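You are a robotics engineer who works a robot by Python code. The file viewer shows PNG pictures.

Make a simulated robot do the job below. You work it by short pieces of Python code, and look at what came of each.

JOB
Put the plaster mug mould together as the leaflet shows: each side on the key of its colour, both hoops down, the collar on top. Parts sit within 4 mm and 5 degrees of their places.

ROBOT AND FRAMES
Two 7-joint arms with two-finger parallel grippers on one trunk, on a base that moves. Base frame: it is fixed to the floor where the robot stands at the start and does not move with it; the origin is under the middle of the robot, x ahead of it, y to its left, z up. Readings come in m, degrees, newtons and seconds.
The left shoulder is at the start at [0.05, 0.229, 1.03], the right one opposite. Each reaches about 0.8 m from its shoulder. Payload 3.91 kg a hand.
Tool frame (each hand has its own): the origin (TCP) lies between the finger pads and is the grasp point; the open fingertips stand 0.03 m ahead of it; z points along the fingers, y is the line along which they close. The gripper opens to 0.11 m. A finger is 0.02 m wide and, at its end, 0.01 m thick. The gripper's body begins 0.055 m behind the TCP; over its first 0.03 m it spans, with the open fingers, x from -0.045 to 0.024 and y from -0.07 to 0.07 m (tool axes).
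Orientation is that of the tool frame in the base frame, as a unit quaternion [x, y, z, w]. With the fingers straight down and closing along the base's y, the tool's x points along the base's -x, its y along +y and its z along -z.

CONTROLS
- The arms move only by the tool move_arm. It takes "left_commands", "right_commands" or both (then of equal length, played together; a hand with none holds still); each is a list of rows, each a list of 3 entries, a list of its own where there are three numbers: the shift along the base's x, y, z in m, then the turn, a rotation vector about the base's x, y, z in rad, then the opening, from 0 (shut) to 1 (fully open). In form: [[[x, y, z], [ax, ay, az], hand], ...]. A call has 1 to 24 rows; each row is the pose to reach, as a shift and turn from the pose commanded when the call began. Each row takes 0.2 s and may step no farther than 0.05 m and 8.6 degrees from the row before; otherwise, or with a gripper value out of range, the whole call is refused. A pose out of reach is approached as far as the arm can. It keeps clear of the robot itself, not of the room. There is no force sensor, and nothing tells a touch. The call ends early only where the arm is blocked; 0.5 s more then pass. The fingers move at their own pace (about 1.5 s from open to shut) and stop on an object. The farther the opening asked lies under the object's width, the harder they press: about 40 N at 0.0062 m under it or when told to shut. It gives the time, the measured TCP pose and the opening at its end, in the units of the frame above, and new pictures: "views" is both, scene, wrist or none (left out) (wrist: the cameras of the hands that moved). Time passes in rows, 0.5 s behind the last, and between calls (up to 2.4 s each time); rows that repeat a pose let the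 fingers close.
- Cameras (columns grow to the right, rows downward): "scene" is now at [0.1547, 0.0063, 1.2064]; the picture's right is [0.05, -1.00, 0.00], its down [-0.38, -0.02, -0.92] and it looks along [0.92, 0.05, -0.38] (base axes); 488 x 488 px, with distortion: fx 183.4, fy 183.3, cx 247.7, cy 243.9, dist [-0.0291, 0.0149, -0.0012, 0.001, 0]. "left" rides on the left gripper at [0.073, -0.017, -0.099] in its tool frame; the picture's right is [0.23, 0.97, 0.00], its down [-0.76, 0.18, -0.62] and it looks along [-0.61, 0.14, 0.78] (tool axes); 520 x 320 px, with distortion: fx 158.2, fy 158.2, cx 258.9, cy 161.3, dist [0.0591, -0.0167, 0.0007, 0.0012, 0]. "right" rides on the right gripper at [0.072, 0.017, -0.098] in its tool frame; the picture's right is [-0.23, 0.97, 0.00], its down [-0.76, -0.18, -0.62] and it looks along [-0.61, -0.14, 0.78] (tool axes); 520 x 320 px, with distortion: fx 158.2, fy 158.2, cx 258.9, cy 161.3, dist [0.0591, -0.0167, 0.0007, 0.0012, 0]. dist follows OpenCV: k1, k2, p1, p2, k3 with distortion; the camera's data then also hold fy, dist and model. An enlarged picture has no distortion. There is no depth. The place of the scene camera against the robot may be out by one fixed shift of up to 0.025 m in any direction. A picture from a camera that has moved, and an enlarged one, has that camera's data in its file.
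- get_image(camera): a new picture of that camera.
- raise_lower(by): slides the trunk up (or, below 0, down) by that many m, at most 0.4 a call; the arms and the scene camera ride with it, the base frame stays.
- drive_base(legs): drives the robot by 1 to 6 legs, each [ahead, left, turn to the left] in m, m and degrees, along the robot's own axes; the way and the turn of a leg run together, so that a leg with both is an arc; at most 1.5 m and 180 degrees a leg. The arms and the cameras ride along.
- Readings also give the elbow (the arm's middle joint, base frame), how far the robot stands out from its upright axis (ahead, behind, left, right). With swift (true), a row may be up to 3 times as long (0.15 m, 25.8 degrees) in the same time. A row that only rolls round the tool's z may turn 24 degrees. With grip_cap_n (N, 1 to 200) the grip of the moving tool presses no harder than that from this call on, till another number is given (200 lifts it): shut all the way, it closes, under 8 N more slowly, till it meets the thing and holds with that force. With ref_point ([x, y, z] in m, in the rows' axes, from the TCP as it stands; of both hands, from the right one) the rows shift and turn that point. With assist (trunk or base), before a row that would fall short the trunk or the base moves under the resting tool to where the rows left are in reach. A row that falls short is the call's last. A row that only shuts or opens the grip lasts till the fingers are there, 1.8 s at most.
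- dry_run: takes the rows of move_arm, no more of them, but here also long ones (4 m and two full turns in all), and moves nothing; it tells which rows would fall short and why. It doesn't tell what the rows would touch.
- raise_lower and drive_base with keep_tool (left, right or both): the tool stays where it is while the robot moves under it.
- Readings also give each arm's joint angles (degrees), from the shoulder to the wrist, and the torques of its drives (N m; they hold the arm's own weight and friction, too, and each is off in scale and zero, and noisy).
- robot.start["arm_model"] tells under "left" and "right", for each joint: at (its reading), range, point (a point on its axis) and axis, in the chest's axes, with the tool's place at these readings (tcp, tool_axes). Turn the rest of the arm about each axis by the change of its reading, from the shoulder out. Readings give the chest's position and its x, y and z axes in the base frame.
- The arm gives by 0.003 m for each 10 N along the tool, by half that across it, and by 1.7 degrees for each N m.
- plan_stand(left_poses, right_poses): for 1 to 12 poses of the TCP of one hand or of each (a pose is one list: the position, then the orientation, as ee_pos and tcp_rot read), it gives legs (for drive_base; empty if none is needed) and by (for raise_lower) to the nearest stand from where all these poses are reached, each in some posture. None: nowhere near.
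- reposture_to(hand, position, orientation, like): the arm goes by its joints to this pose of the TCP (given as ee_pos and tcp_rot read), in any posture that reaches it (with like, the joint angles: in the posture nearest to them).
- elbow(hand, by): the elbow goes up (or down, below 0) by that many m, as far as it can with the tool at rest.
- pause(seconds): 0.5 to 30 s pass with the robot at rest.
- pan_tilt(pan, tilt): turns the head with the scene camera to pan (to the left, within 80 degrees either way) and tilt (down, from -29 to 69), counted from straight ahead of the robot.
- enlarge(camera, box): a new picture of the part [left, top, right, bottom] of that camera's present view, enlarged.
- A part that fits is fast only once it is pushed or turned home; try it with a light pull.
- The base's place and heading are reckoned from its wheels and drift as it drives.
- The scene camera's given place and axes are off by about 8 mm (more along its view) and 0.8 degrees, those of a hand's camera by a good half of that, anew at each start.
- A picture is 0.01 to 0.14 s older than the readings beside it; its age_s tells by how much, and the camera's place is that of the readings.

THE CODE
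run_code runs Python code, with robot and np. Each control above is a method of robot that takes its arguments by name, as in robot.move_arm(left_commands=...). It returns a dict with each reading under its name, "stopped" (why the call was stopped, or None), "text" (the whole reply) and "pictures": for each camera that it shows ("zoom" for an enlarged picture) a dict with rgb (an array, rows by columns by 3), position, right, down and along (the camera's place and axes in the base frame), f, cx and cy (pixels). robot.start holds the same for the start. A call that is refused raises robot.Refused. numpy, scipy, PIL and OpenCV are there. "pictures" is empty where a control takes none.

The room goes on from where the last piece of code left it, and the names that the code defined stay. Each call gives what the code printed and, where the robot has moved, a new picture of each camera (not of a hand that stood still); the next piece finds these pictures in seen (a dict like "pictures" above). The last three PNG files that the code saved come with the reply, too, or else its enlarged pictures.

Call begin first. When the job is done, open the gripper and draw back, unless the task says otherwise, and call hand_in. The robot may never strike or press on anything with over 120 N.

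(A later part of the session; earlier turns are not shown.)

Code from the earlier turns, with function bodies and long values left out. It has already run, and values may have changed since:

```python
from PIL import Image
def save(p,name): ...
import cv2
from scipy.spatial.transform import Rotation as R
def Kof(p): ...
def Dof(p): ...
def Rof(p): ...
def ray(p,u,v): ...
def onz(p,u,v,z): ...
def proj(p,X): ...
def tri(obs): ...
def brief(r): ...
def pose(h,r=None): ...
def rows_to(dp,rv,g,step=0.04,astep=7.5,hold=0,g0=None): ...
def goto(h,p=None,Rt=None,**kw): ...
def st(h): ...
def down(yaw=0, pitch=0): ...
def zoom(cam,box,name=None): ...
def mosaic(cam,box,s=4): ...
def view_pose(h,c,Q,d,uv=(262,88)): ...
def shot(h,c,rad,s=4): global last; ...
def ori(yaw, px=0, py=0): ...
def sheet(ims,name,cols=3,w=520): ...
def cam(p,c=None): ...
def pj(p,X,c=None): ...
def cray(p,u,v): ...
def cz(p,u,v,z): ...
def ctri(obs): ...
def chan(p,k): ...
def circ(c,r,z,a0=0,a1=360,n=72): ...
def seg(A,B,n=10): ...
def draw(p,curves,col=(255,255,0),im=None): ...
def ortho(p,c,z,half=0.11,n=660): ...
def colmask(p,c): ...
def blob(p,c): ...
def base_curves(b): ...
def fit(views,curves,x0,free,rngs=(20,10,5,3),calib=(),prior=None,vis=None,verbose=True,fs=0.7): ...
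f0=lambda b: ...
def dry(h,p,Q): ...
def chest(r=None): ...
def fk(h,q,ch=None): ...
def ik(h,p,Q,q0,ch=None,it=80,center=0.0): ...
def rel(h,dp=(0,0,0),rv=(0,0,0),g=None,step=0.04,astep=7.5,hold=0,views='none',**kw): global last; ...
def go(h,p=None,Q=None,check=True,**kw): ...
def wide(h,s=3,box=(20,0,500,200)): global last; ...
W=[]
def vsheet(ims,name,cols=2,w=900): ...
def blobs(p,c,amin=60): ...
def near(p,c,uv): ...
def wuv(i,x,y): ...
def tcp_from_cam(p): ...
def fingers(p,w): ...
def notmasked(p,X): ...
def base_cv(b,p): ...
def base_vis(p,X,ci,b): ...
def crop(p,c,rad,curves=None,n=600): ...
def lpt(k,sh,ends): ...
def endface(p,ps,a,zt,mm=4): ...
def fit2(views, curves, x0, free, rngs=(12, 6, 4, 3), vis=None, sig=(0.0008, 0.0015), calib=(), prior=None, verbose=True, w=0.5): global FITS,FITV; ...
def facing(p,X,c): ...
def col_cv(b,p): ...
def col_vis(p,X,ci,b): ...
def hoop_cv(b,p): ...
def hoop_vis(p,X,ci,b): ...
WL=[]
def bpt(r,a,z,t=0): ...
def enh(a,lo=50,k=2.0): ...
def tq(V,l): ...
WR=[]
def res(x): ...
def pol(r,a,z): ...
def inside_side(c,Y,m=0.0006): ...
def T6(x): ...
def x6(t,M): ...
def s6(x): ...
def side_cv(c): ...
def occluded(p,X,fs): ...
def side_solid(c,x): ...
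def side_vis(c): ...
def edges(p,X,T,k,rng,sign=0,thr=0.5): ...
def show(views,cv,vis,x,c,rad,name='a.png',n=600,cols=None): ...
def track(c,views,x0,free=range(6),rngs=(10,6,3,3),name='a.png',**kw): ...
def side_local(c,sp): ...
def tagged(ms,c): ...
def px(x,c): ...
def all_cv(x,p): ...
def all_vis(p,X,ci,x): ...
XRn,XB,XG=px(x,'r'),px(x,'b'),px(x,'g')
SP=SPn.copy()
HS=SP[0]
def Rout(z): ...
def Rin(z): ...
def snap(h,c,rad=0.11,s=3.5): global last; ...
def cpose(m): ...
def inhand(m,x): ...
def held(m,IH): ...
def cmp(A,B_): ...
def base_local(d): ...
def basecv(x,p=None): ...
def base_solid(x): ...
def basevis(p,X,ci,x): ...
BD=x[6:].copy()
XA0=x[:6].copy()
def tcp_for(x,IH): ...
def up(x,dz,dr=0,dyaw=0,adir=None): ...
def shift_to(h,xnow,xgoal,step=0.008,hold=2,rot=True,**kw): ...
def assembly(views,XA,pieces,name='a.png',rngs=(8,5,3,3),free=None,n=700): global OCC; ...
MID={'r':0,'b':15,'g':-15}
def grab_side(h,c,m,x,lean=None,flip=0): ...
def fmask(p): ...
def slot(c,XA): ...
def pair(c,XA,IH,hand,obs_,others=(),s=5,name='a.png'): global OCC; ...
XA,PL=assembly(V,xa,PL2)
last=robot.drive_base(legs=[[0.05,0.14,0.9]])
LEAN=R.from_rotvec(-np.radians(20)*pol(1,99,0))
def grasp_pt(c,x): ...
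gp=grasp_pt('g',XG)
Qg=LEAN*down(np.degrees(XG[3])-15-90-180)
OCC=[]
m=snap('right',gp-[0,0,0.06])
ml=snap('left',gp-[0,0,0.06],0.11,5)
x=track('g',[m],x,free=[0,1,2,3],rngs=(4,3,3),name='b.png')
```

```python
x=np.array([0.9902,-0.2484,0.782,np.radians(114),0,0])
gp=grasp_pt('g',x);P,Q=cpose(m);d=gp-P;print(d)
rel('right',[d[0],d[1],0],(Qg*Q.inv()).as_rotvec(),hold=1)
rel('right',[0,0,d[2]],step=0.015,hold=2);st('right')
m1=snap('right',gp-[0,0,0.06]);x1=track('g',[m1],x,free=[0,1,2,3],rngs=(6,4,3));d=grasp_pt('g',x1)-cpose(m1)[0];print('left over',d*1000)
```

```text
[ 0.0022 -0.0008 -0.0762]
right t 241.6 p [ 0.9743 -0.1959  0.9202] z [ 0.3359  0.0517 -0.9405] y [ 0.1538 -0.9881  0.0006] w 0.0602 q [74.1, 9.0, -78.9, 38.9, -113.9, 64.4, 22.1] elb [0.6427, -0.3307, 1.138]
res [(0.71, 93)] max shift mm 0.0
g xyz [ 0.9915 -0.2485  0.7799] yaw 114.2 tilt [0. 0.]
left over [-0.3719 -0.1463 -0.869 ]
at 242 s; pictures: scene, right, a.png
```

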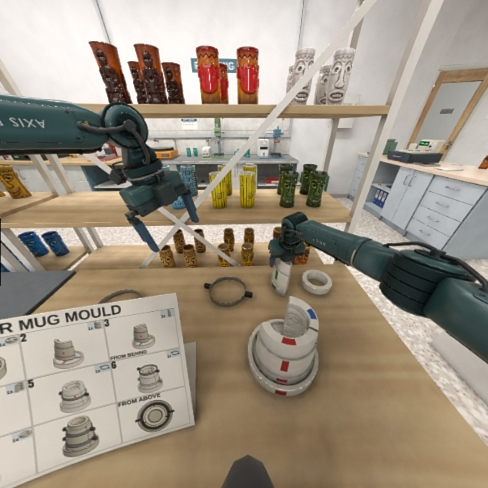

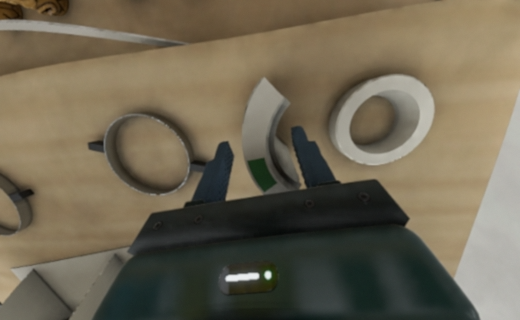

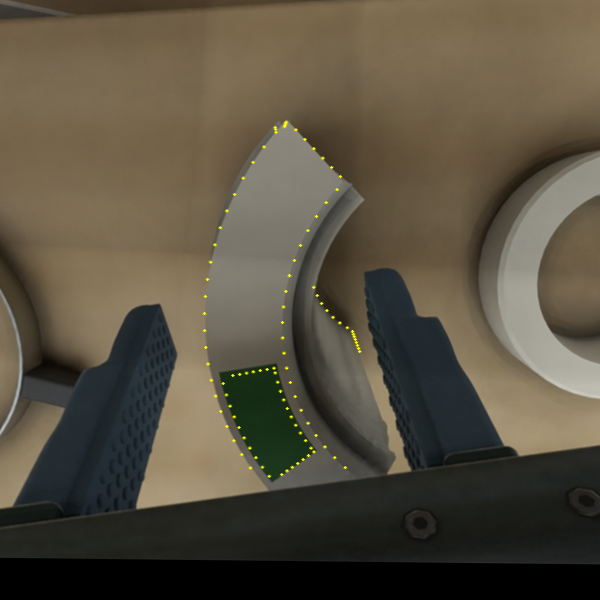

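```python
go('left',[0.85,0.05,1.10],ori(270,10,-15),hold=1)
rel('right',g=0.36,hold=2);rel('right',g=0.0,hold=5,grip_cap_n=200);st('right');print(last['right_joint torques'])
m2=snap('right',gp-[0,0,0.06]);ml=snap('left',gp-[0,0,0.06],0.11,5);x2=track('g',[m2,ml],x1,rngs=(8,5,3,3),name=None);IH0=inhand(m2,x2)
rel('right',[0,0,0.03],step=0.008,hold=2);st('right');print(last['right_joint torques'])
m3=snap('right',gp-[0,0,0.03]);ml=snap('left',gp-[0,0,0.03],0.11,5);x3=track('g',[m3,ml],held(m3,IH0),rngs=(10,6,4,3));IH=inhand(m3,x3);cmp(IH0,IH)
```

```text
right t 246.2 p [ 0.9761 -0.1955  0.9198] z [ 0.3359  0.0517 -0.9405] y [ 0.1538 -0.9881  0.0006] w 0.0306 q [74.1, 9.1, -78.9, 38.8, -113.8, 64.4, 22.1] elb [0.6427, -0.3307, 1.138]
[16.09, -0.38, 3.98, 1.45, -0.1, -0.33, -0.11]
res [(0.59, 36), (0.32, 131)] max shift mm 0.2
g xyz [ 0.9913 -0.2494  0.7811] yaw 113.4 tilt [-0.4  0.1]
right t 248.5 p [ 0.9767 -0.1951  0.9487] z [ 0.334   0.0515 -0.9412] y [ 0.1538 -0.9881  0.0005] w 0.0302 q [76.6, 10.4, -78.5, 42.1, -113.2, 67.9, 23.4] elb [0.6427, -0.3382, 1.1523]
[19.94, -0.22, 5.6, 1.46, -0.48, -0.71, -0.11]
res [(0.73, 71), (0.35, 127)] max shift mm 0.3
g xyz [ 0.9887 -0.2477  0.8124] yaw 112.4 tilt [-1.   0.2]
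in-hand change mm [-0.7 -0.4 -1.5] deg [-0.86 -0.07  0.71]
at 250 s; pictures: scene, right, left, a.png
```

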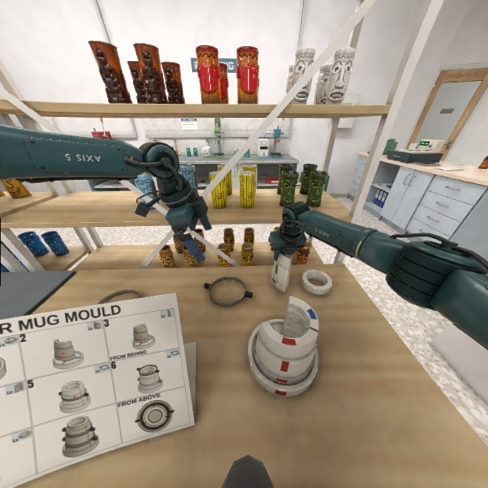

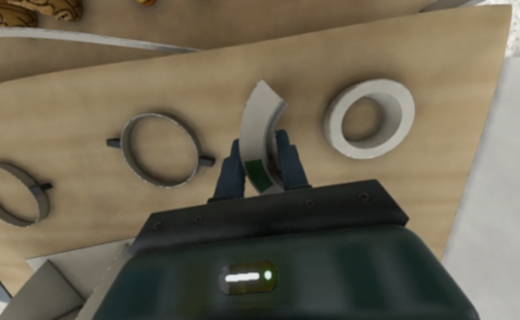

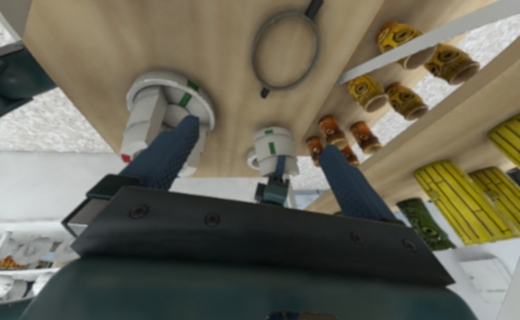

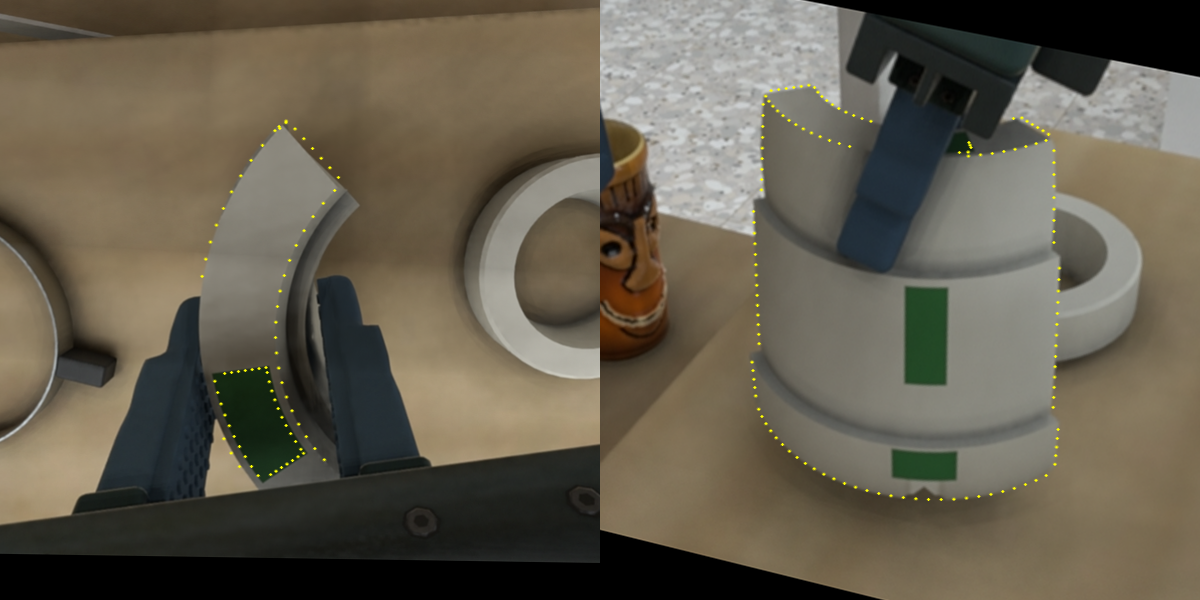

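```python
go('left',[0.82,0.20,1.17],ori(250,5,-10))
g=slot('g',XA);g[:2]+=[0.0005,-0.0015];ad=np.degrees(g[3])-15
P,Q=tcp_for(up(g,0.04,0.12,adir=ad-15),IH);print(P,go('right',P,Q,step=0.02,astep=4));st('right')
P,Q=tcp_for(up(g,0.025,0.03,adir=ad),IH);print(P,go('right',P,Q,step=0.015,hold=2));st('right')
go('left',[0.87,0.05,1.05],ori(235,0,-20),step=0.02,hold=1);st('left')
xp,xa,PL2,mh,mo=pair('g',XA,IH,'right','left',PL)
```

```text
[ 0.8436 -0.0693  0.9913] True
right t 254.2 p [ 0.8442 -0.0685  0.9926] z [ 0.2599 -0.225  -0.939 ] y [-0.688  -0.7255 -0.0166] w 0.0302 q [77.1, 1.0, -80.5, 67.5, -125.2, 98.5, 106.2] elb [0.6482, -0.2856, 1.1583]
[ 0.7608 -0.108   0.9763] True
right t 256.0 p [ 0.7588 -0.1096  0.9776] z [ 0.2672 -0.2255 -0.9369] y [-0.6946 -0.7189 -0.0251] w 0.0302 q [76.3, 14.3, -86.6, 96.2, -121.1, 101.8, 123.1] elb [0.6423, -0.361, 1.1531]
left t 259.3 p [0.8698 0.0503 1.0502] z [-0.0009 -0.3402 -0.9404] y [ 0.8182 -0.5409  0.1948] w 0.1101 q [100.4, 28.5, -107.9, 69.4, -60.3, 69.5, 89.5] elb [0.6277, 0.2856, 1.2686]
res [(0.39, 280), (0.4, 227)] max shift mm 0.5
base xyz [ 0.7068 -0.1695  0.8089] yaw 170.2 tilt [0. 0.]
r off mm [-0.4  0.3  2.2] yaw off -0.46 tilt [ 0.04 -0.45]
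b off mm [ 0.7 -0.9  1.6] yaw off -0.98 tilt [-0.1  -0.21]
g off mm [21.  18.  29.4] yaw off 0.2 tilt [-0.12 -0.68]
at 260 s; pictures: scene, right, left, a.png
```

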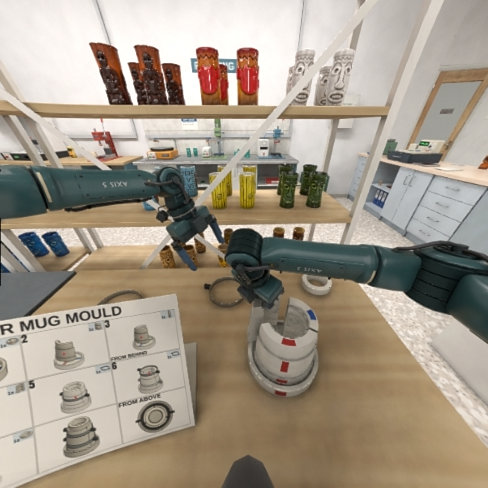

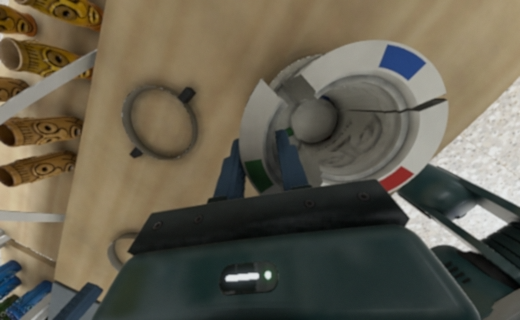

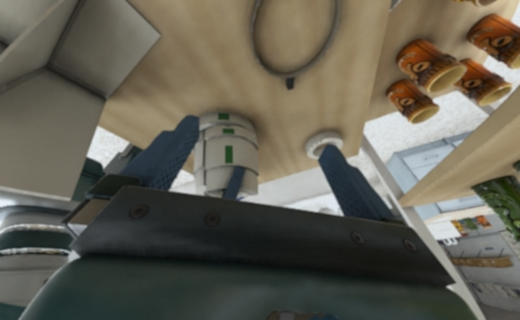

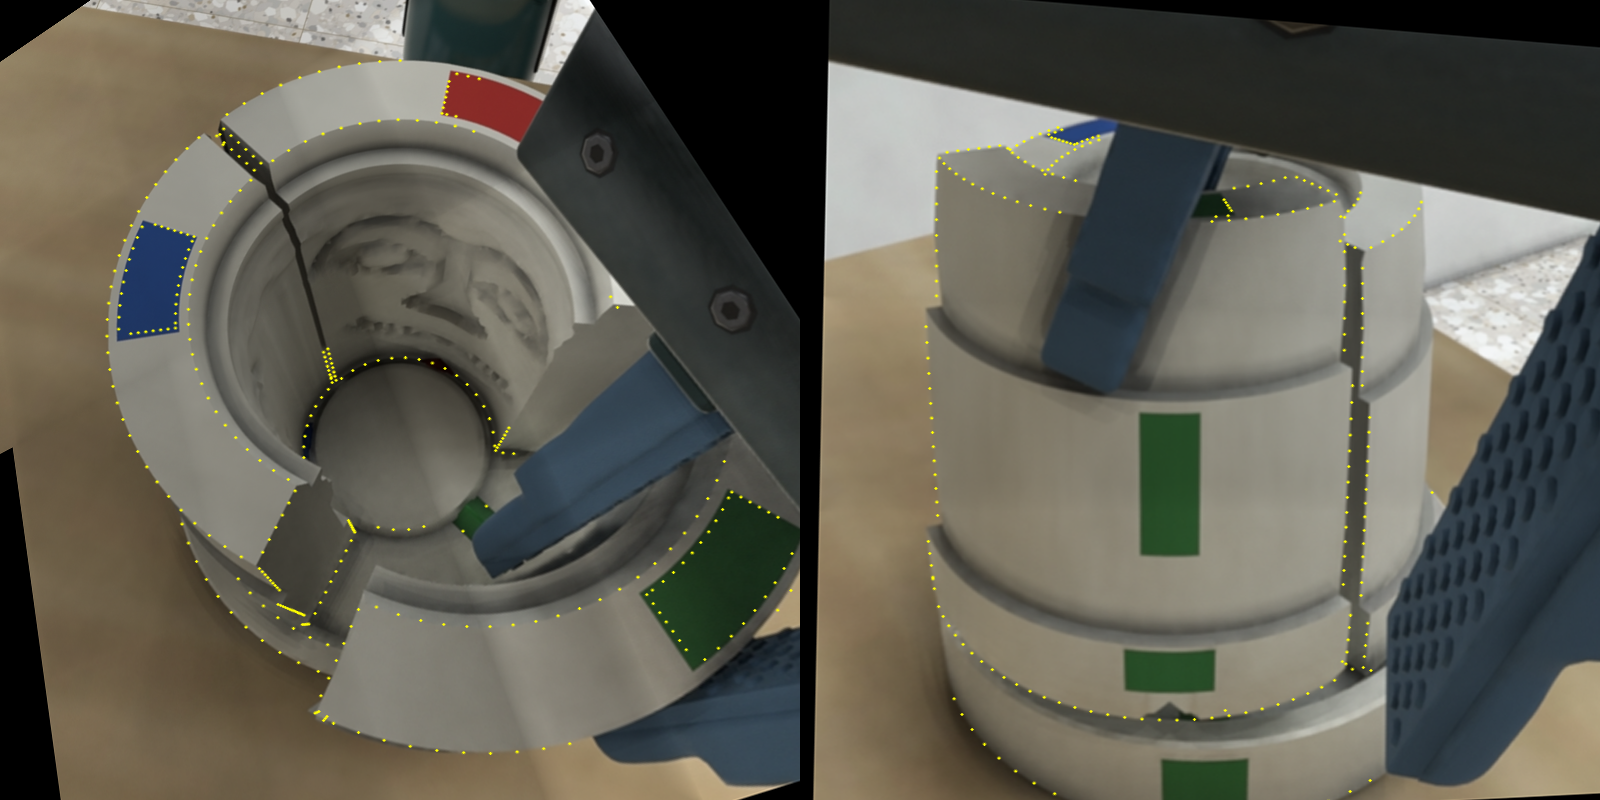

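```python
g=slot('g',xa);g[3]-=np.radians(0.0);xp2=xp.copy();xp2[5]+=np.radians(0.3)
shift_to('right',xp2,up(g,0.012,0.005,adir=ad),step=0.004);st('right');print(last['right_joint torques'])
xp,xa,PL2,mh,mo=pair('g',xa,IH,'right','left',{k:PL2[k] for k in 'rb'})
```

```text
shift [-16.4 -14.9 -15.7] turn [ 0.12  0.38 -0.2 ]
right t 262.2 p [ 0.7439 -0.1246  0.961 ] z [ 0.2592 -0.2258 -0.9391] y [-0.6925 -0.7212 -0.0177] w 0.0302 q [74.3, 17.3, -87.7, 100.3, -122.2, 101.2, 124.6] elb [0.6332, -0.3767, 1.1414]
[14.82, 0.46, 7.96, 1.62, -0.74, 0.47, -0.06]
res [(0.6, 254), (0.39, 247)] max shift mm 0.5
base xyz [ 0.7065 -0.1684  0.8085] yaw 170.1 tilt [0. 0.]
r off mm [-0.1  0.3  2.5] yaw off -1.29 tilt [-0.05 -0.35]
b off mm [ 2.8 -0.4  2. ] yaw off -0.82 tilt [ 0.12 -0.9 ]
g off mm [ 4.8  2.1 14.3] yaw off 0.21 tilt [-0.39 -0.05]
at 263 s; pictures: scene, right, a.png
```

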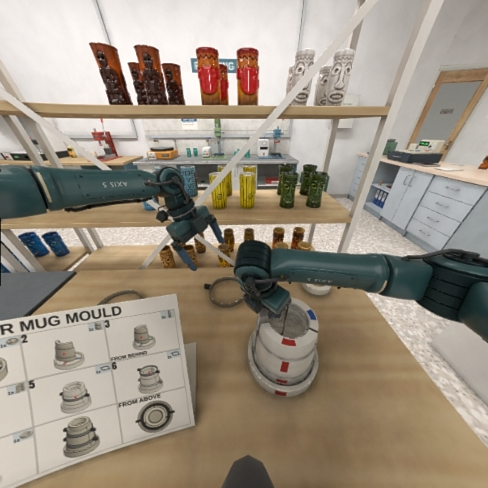

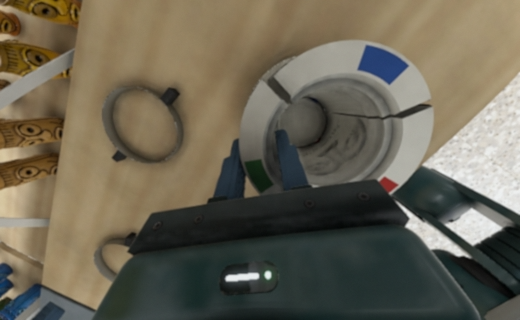

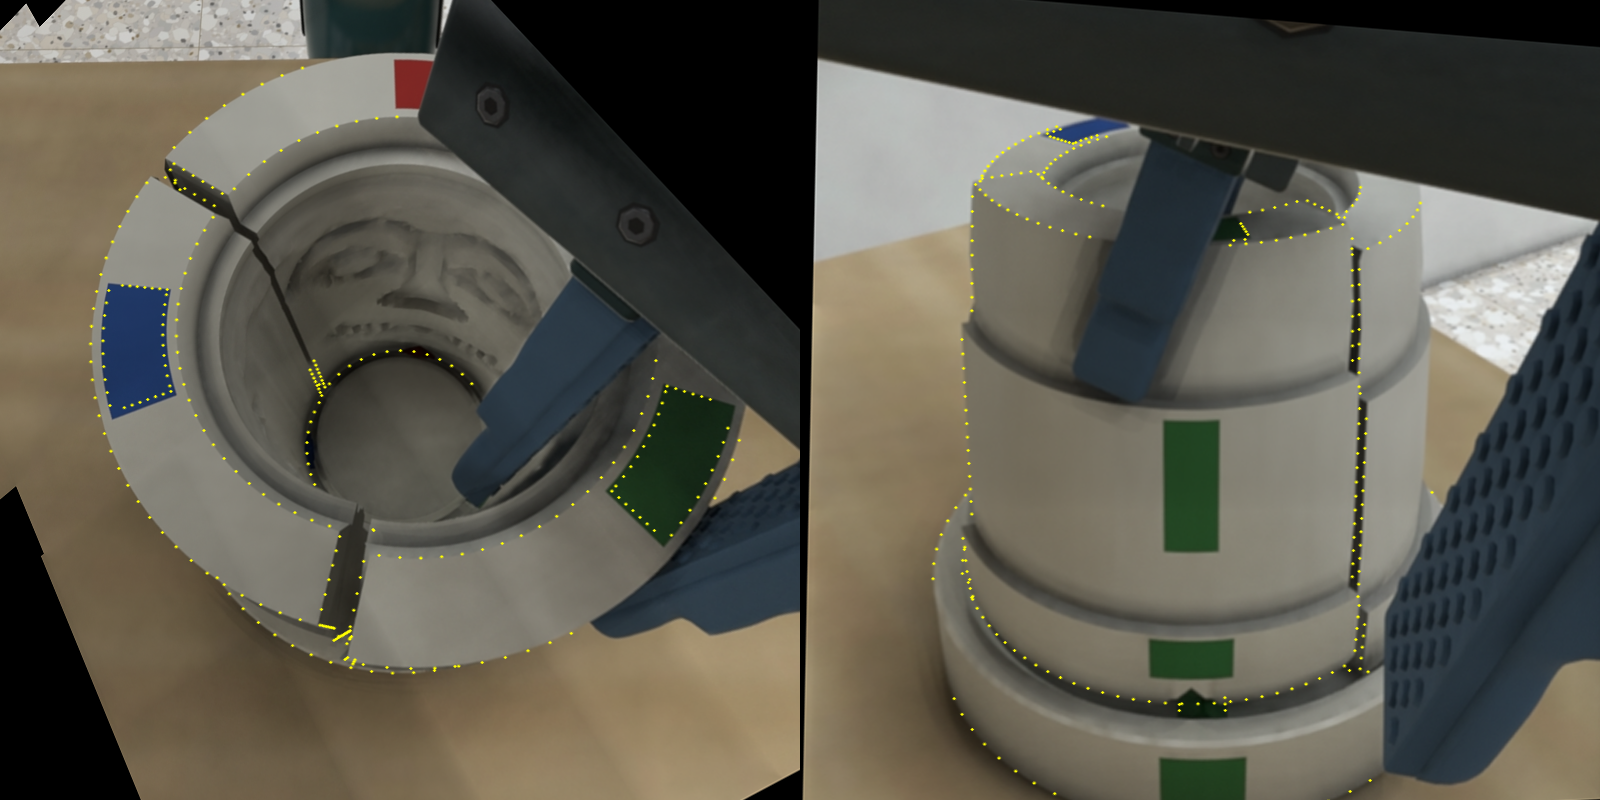

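```python
g=slot('g',xa);xp2=xp.copy();xp2[4]+=np.radians(0.1)
shift_to('right',xp2,up(g,0.006,0.0013,adir=ad),step=0.002);st('right');print(last['right_joint torques'])
PLrb={k:PL[k]+np.r_[(xa-XA)[:4],0,0] for k in 'rb'}
xp,xa,PL2,mh,mo=pair('g',xa,IH,'right','left',PLrb);print(last['right_joint torques'])
```

```text
shift [-3.6 -2.  -6.2] turn [ 0.29  0.05 -0.21]
right t 264.5 p [ 0.7402 -0.1267  0.9541] z [ 0.2554 -0.2283 -0.9395] y [-0.7004 -0.7135 -0.017 ] w 0.0302 q [73.5, 17.8, -88.1, 101.0, -122.8, 101.0, 125.6] elb [0.6335, -0.377, 1.1376]
[15.09, 0.5, 7.86, 1.72, -0.7, 0.43, -0.12]
res [(0.7, 231), (0.57, 269)] max shift mm 0.2
base xyz [ 0.7065 -0.1687  0.8092] yaw 169.9 tilt [0. 0.]
r off mm [-0.3  0.   1.9] yaw off -0.27 tilt [ 0.21 -0.36]
b off mm [ 0.5 -1.   1.8] yaw off -0.39 tilt [-0.44  0.23]
g off mm [2.5 4.4 5.9] yaw off -0.13 tilt [ 1.26 -0.9 ]
[14.67, -0.61, 7.87, 1.46, -0.79, 0.39, -0.07]
at 266 s; pictures: scene, right, a.png
```

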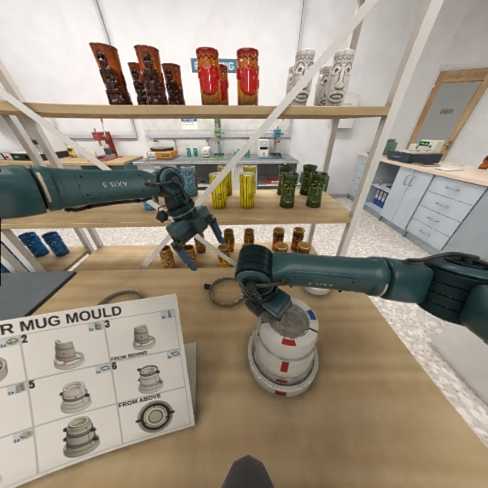

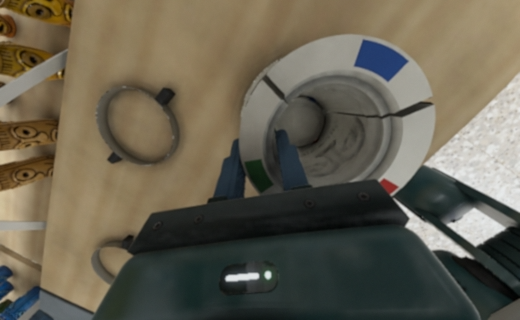

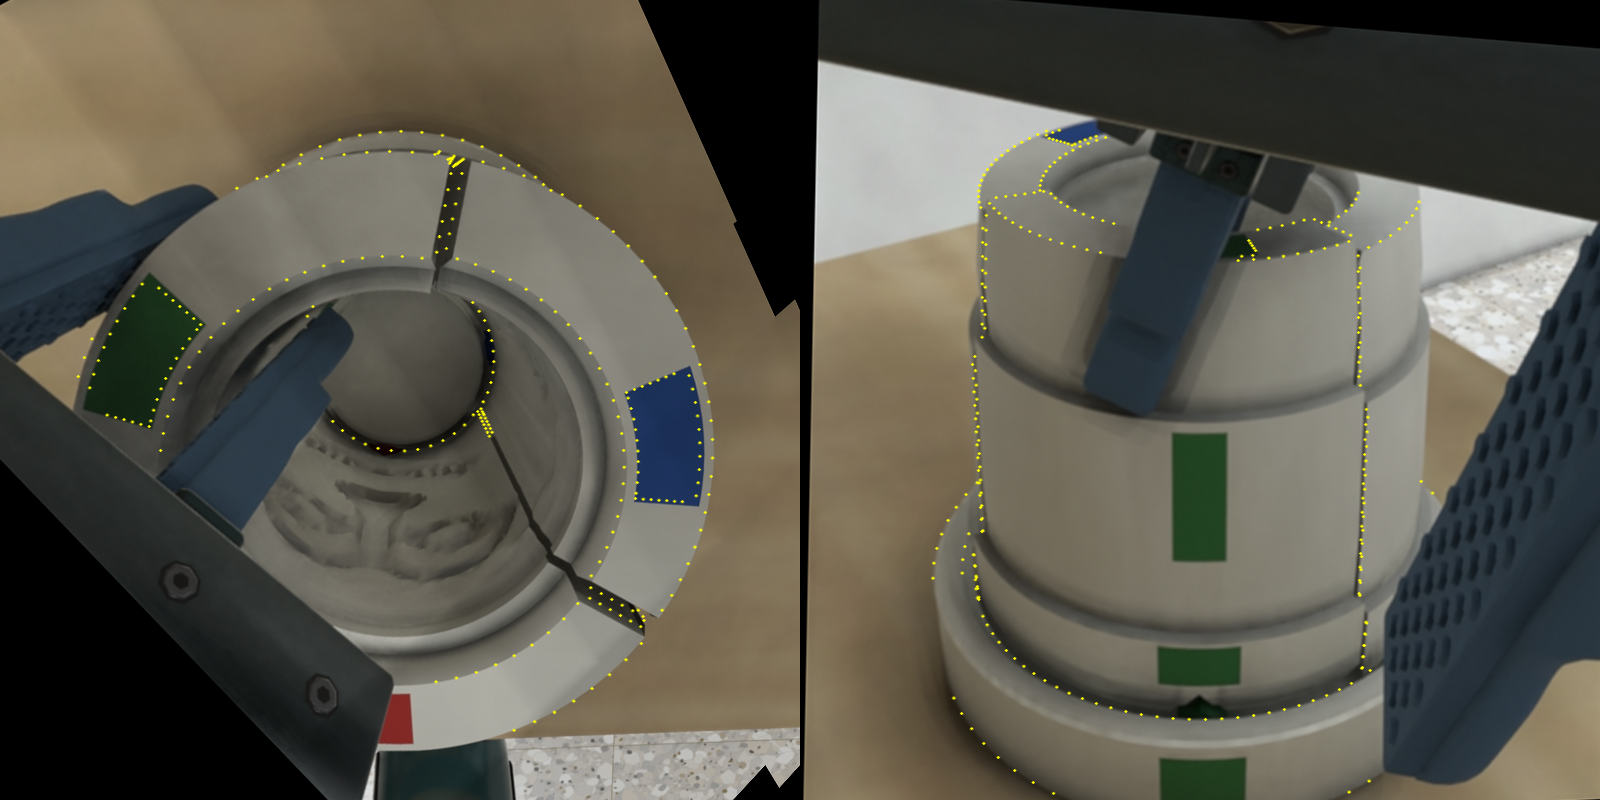

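```python
rel('right',[-0.0004,-0.0004,-0.0085],step=0.002,hold=2);st('right');print(last['right_joint torques'])
# outer colour marks: z0,z1,halfangle (middle), z0,z1,halfangle (foot)
def marks(v):
    C=[]
    for z0,z1,ha in (v[:3],v[3:6]):
        for z in (z0,z1): C.append(circ((0,0),float(Rout(z))+0.0003,z,-ha+1.5,ha-1.5,6))
        for a in (-ha,ha): C.append(seg(pol(Rout(z0+0.002)+0.0003,a,z0+0.002),pol(Rout(z1-0.002)+0.0003,a,z1-0.002),10 if z1>0.05 else 4))
    return [(X,T,'sat',0) for X,T in C]
def mk_cv(v,p):
    t,M=T6(XG);return [(X@M.T+t,T@M.T,k,s_) for X,T,k,s_ in marks(v)]
MK=fit2([W[4],W[5],WL[5]],mk_cv,[0.047,0.086,6,0.009,0.02,9],range(6),rngs=(10,6,3),vis=lambda p,X,ci,x:notmasked(p,X));print(MK)
SL={c:side_local(c,SP)+marks(MK) for c in 'rgb'}
xp,xa,PL2,mh,mo=pair('g',xa,IH,'right','left',PLrb);print(last['right_joint torques'])
```

```text
right t 267.0 p [ 0.7392 -0.127   0.9489] z [ 0.257  -0.2247 -0.9399] y [-0.6999 -0.7139 -0.0206] w 0.0302 q [73.0, 17.9, -88.4, 100.8, -123.4, 100.3, 125.6] elb [0.6354, -0.3788, 1.1361]
[10.49, -0.29, 4.93, 1.61, 0.02, -0.05, -0.03]
res [(0.11, 48), (0.18, 47), (0.1, 47)] max shift mm 0.9
[0.0581 0.0815 5.4098 0.0133 0.0263 8.4702]
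res [(0.91, 146), (0.94, 308)] max shift mm 0.0
base xyz [ 0.7065 -0.1687  0.8092] yaw 169.9 tilt [0. 0.]
r off mm [-0.4  0.8  0.9] yaw off -0.09 tilt [ 0.13 -0.1 ]
b off mm [1.  0.  0.8] yaw off 0.35 tilt [ 0.06 -0.14]
g off mm [-0.3  1.   2.9] yaw off -0.77 tilt [0.4  0.07]
[10.82, -0.65, 5.12, 1.47, 0.0, -0.04, -0.07]
at 268 s; pictures: scene, right, a.png
```

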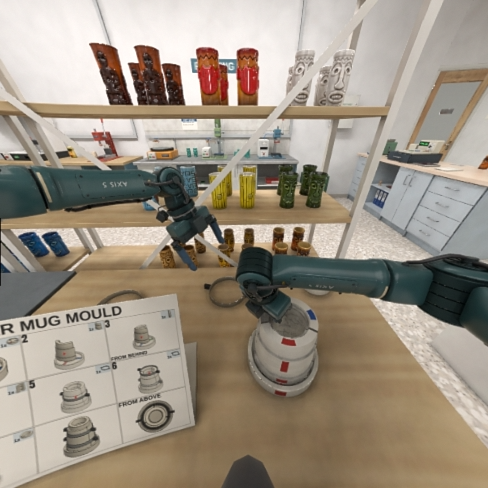

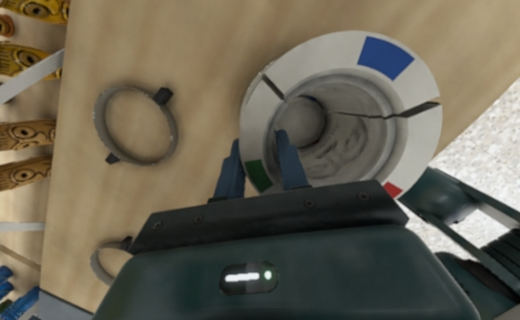

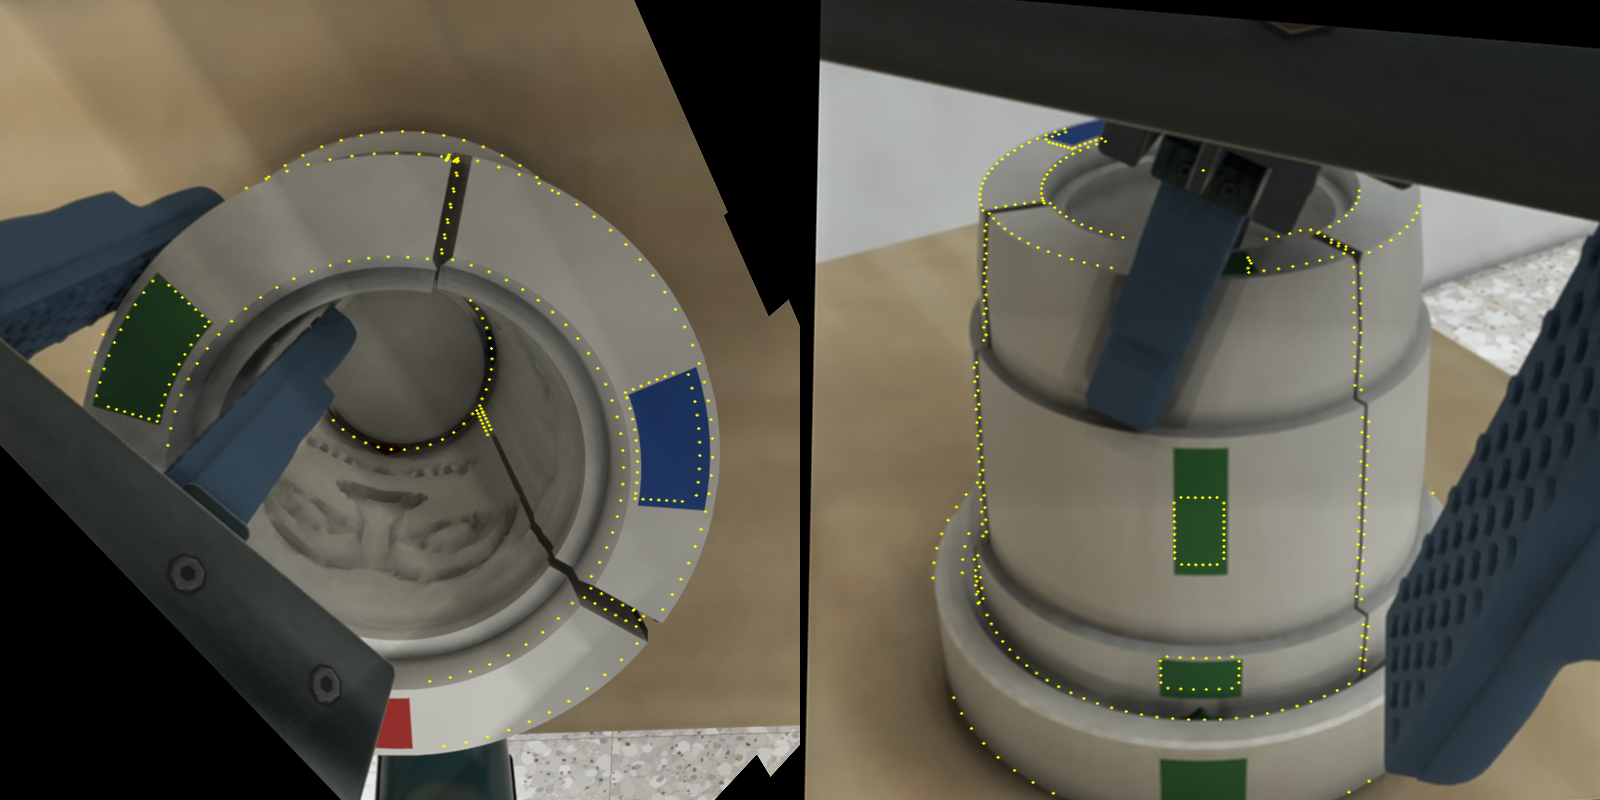

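```python
rel('right',[0,0,0.0015],hold=1)
rel('right',g=0.37,hold=3);rel('right',g=0.5,hold=2)
rel('right',[0,0,0.075],step=0.015,hold=1);st('right')
MK=fit2([W[4],W[5],WL[5]],mk_cv,[0.057,0.096,5.8,0.011,0.0255,8.6],range(6),rngs=(6,4,3),vis=lambda p,X,ci,x:notmasked(p,X));print(MK)
SL={c:side_local(c,SP)+marks(MK) for c in 'rgb'}
go('right',[0.72,-0.17,1.10],ori(-190,5,0),g=0.7,hold=1)
V=[snap('right',xa[:3]+[0,0,0.07],0.14),snap('left',xa[:3]+[0,0,0.07],0.14,5)]
go('right',[0.66,-0.33,1.06],ori(-260,10,20),g=1.0,hold=1);V.append(snap('right',xa[:3]+[0,0,0.07],0.14,4.5))
XA,PL=assembly(V,xa,{c:slot(c,xa) for c in 'rbg'},rngs=(6,4,3,3),n=600)
```

```text
right t 272.2 p [ 0.7394 -0.1266  1.0243] z [ 0.257  -0.2247 -0.9399] y [-0.6999 -0.7139 -0.0206] w 0.0555 q [88.0, 18.3, -91.1, 103.5, -108.5, 100.3, 128.2] elb [0.6408, -0.3806, 1.2084]
res [(0.09, 52), (0.13, 52), (0.1, 52)] max shift mm 0.9
[0.0581 0.0996 5.4151 0.0134 0.0263 8.4715]
res [(1.82, 364), (0.76, 385), (1.7, 475)] max shift mm 0.0
base xyz [ 0.7065 -0.1687  0.8092] yaw 169.9 tilt [0. 0.]
r off mm [-0.   0.   1.9] yaw off 0.0 tilt [-0. -0.]
b off mm [ 0.  -0.   1.9] yaw off 0.0 tilt [-0.  0.]
g off mm [ 0.  -0.   1.9] yaw off 0.0 tilt [-0. -0.]
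at 278 s; pictures: scene, right, a.png
```

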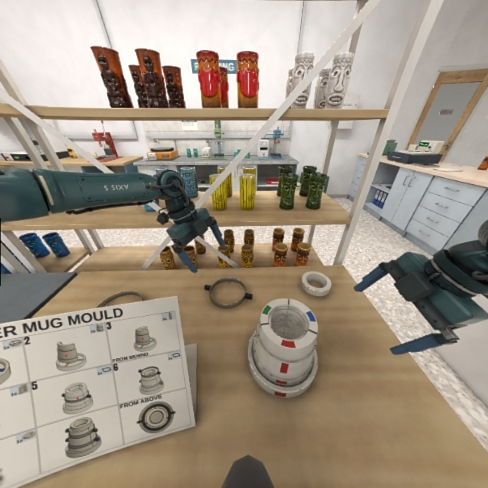

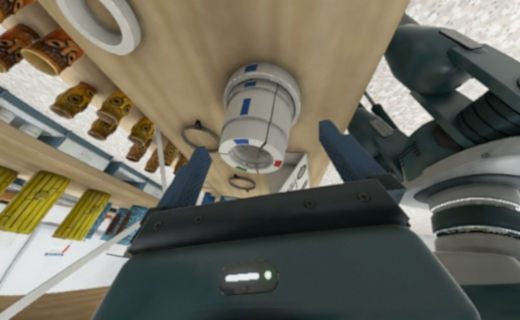

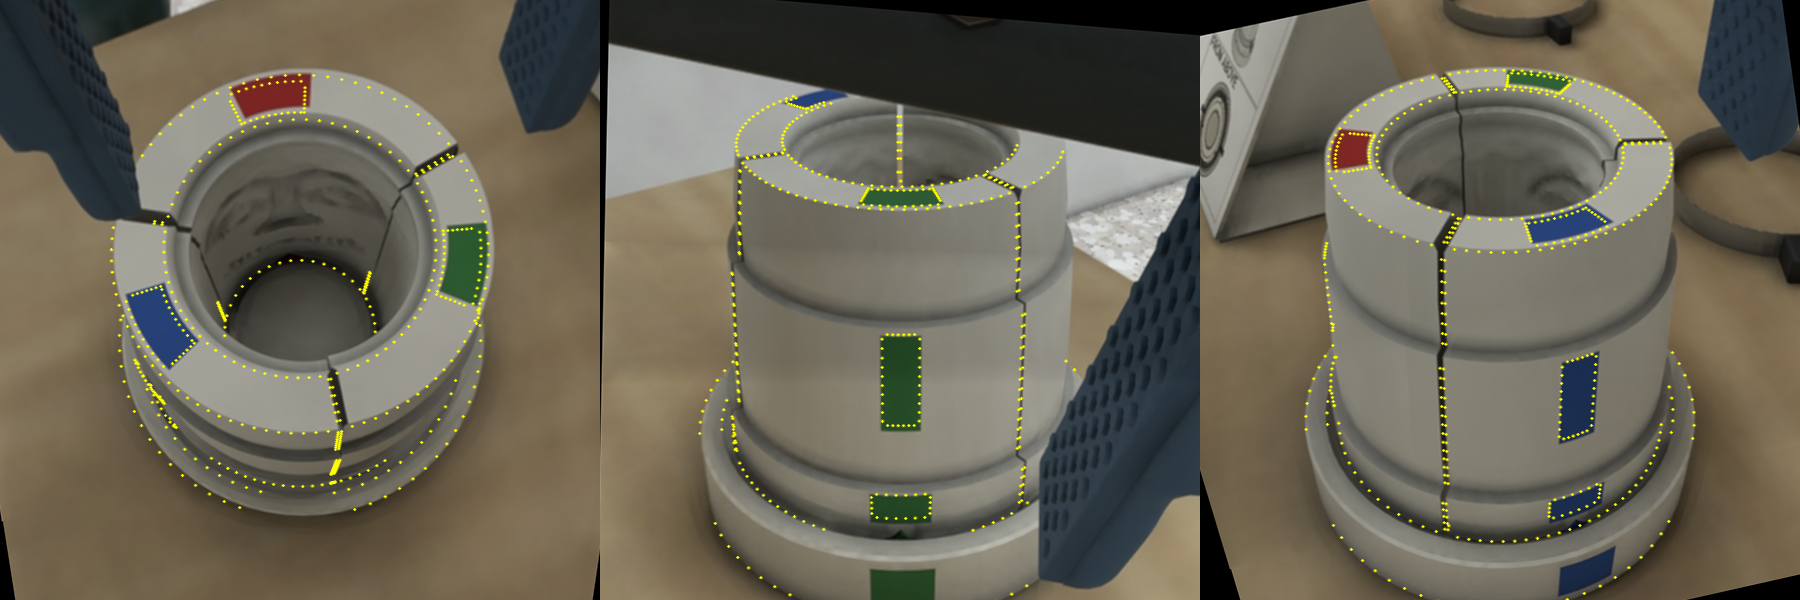

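```python
print(FITS.status,FITS.message,FITS.nfev,FITS.cost,FITS.optimality,np.abs(FITS.fun).max(),np.abs(FITS.jac).max(0)[:12])
print(xa,xa.dtype)
```

```text
2 `ftol` termination condition is satisfied. 20 116.40682303484971 10555.79753582707 0.6176759816069959 [ 988.8696  566.132   564.995     0.0002  965.4988  705.3184  823.9248
   55.4953  131.2757  166.6503 1192.1117 1084.9464]
[ 0.7065 -0.1687  0.8092  2.9648  0.      0.    ] float64
at 278 s; pictures: none, as the robot has not moved
```

```python
def bmarks(v):
    C=[]
    for k in (0,110,-110):
        for z in v[:2]: C.append(circ((0,0),BD[0]+0.0003,z,k-v[2]+1.5,k+v[2]-1.5,6))
        for a in (k-v[2],k+v[2]): C.append(seg(pol(BD[0]+0.0003,a,v[0]+0.002),pol(BD[0]+0.0003,a,v[1]-0.002),6))
    return [(X,T,'sat',0) for X,T in C]
def bm_cv(v,p):
    t,M=T6(XA0);return [(X@M.T+t,T@M.T,k,s_) for X,T,k,s_ in bmarks(v)]
def bm_vis(p,X,ci,x): return notmasked(p,X)&(facing(p,X,XA0)>0.25)
BM=fit2([W[1],W[7],W[5],WL[5]],lambda v,p:bm_cv(v,p)+basecv(XA0),[-0.02,0.0,8],range(3),rngs=(10,6,3),vis=lambda p,X,ci,x:bm_vis(p,X,ci,x) if ci<12 else (OCC.clear() or basevis(p,X,ci-12,XA0)));print(BM)
_base_local=base_local;BL=_base_local(BD)+bmarks(BM)
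def basecv(x,p=None):
    t,M=T6(x);return [(X@M.T+t,T@M.T,k,s_) for X,T,k,s_ in BL]
_basevis=basevis
def basevis(p,X,ci,x):
    if ci<10: return _basevis(p,X,ci,x)
    return notmasked(p,X)&(facing(p,X,x)>0.2)&~occluded(p,X,OCC)
_fit2=fit2
def fit2(views,curves,x0,free,prior=None,**kw):
    x0=np.array(x0,float)
    return _fit2(views,curves,x0,free,prior=prior or (lambda x:(x-x0)/0.03),**kw)
XA,PL=assembly(V,xa,{c:slot(c,xa) for c in 'rbg'},rngs=(6,4,3,3),n=600)
```

```text
res [(0.17, 168), (0.3, 179), (0.12, 178), (0.22, 160)] max shift mm 1.1
[-0.02    0.0009  7.602 ]
res [(0.3, 454), (0.48, 416), (0.38, 518)] max shift mm 1.1
base xyz [ 0.7061 -0.1688  0.8102] yaw 170.0 tilt [0. 0.]
r off mm [-0.   0.2  2.5] yaw off -0.27 tilt [-0.1  -0.22]
b off mm [ 0.1 -1.6  2. ] yaw off -0.15 tilt [-0.58  0.19]
g off mm [0.2 1.8 1.7] yaw off -0.87 tilt [ 0.47 -0.22]
at 278 s; pictures: a.png
```

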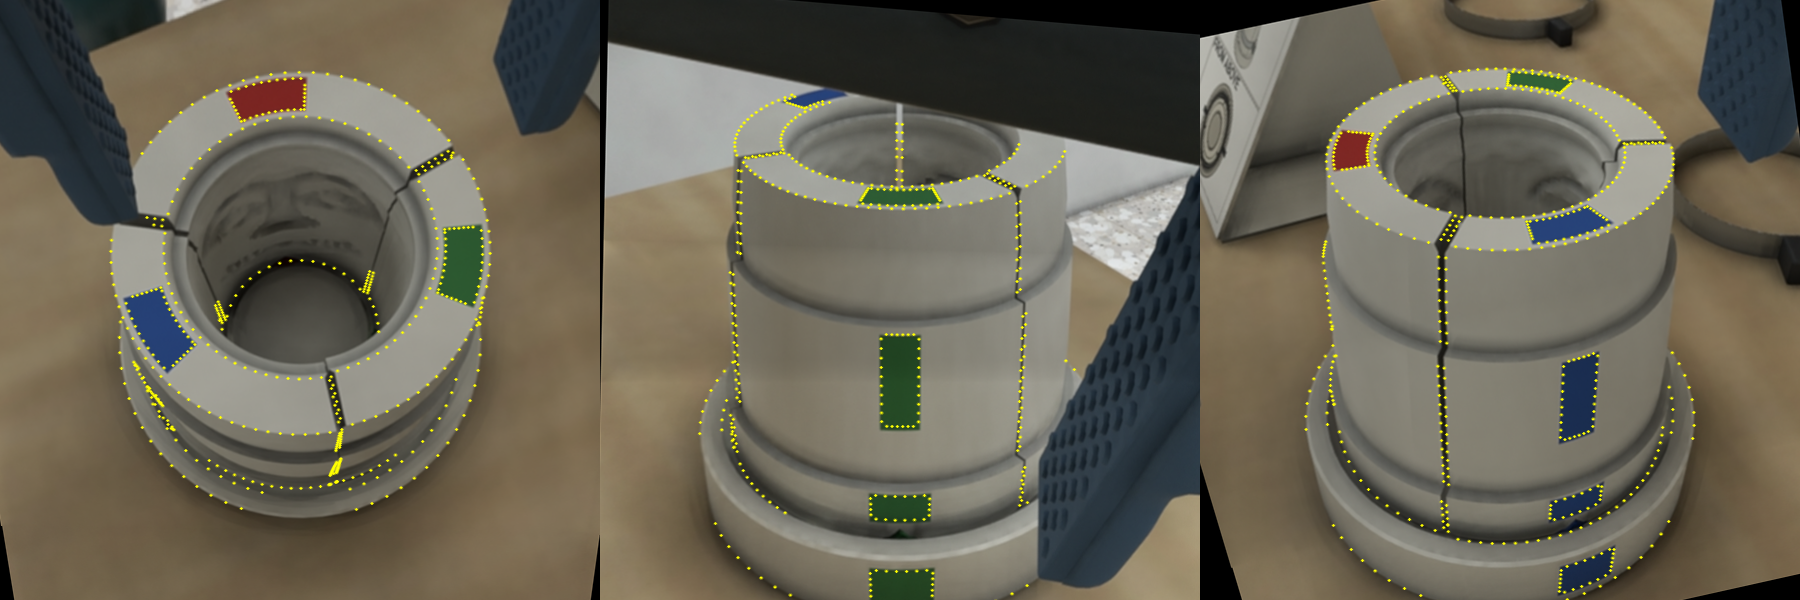

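```python
z=zoom('scene',[112,378,197,463]);im=cv2.resize(np.asarray(z['rgb']),None,fx=2,fy=2,interpolation=cv2.INTER_CUBIC);Image.fromarray(im).save('a.png')
PH2=fit2(WR,hoop_cv,[0.860,0.398,np.radians(102.5),0.079,0.781,0.801,0.106,0.006],range(8),vis=hoop_vis,rngs=(20,10,5,3,3));print(PH2,np.degrees(PH2[2]))
sheet([crop(m,[*PH2[:2],0.79],0.12,hoop_cv(PH2,m)) for m in FITV],'b.png',3,600)
```

```text
res [(0.23, 114), (2.81, 5), (0.39, 106)] max shift mm 0.3
[0.8586 0.3956 1.7745 0.0795 0.8018 0.7989 0.106  0.0066] 101.66966408654467
at 278 s; pictures: a.png, b.png
```

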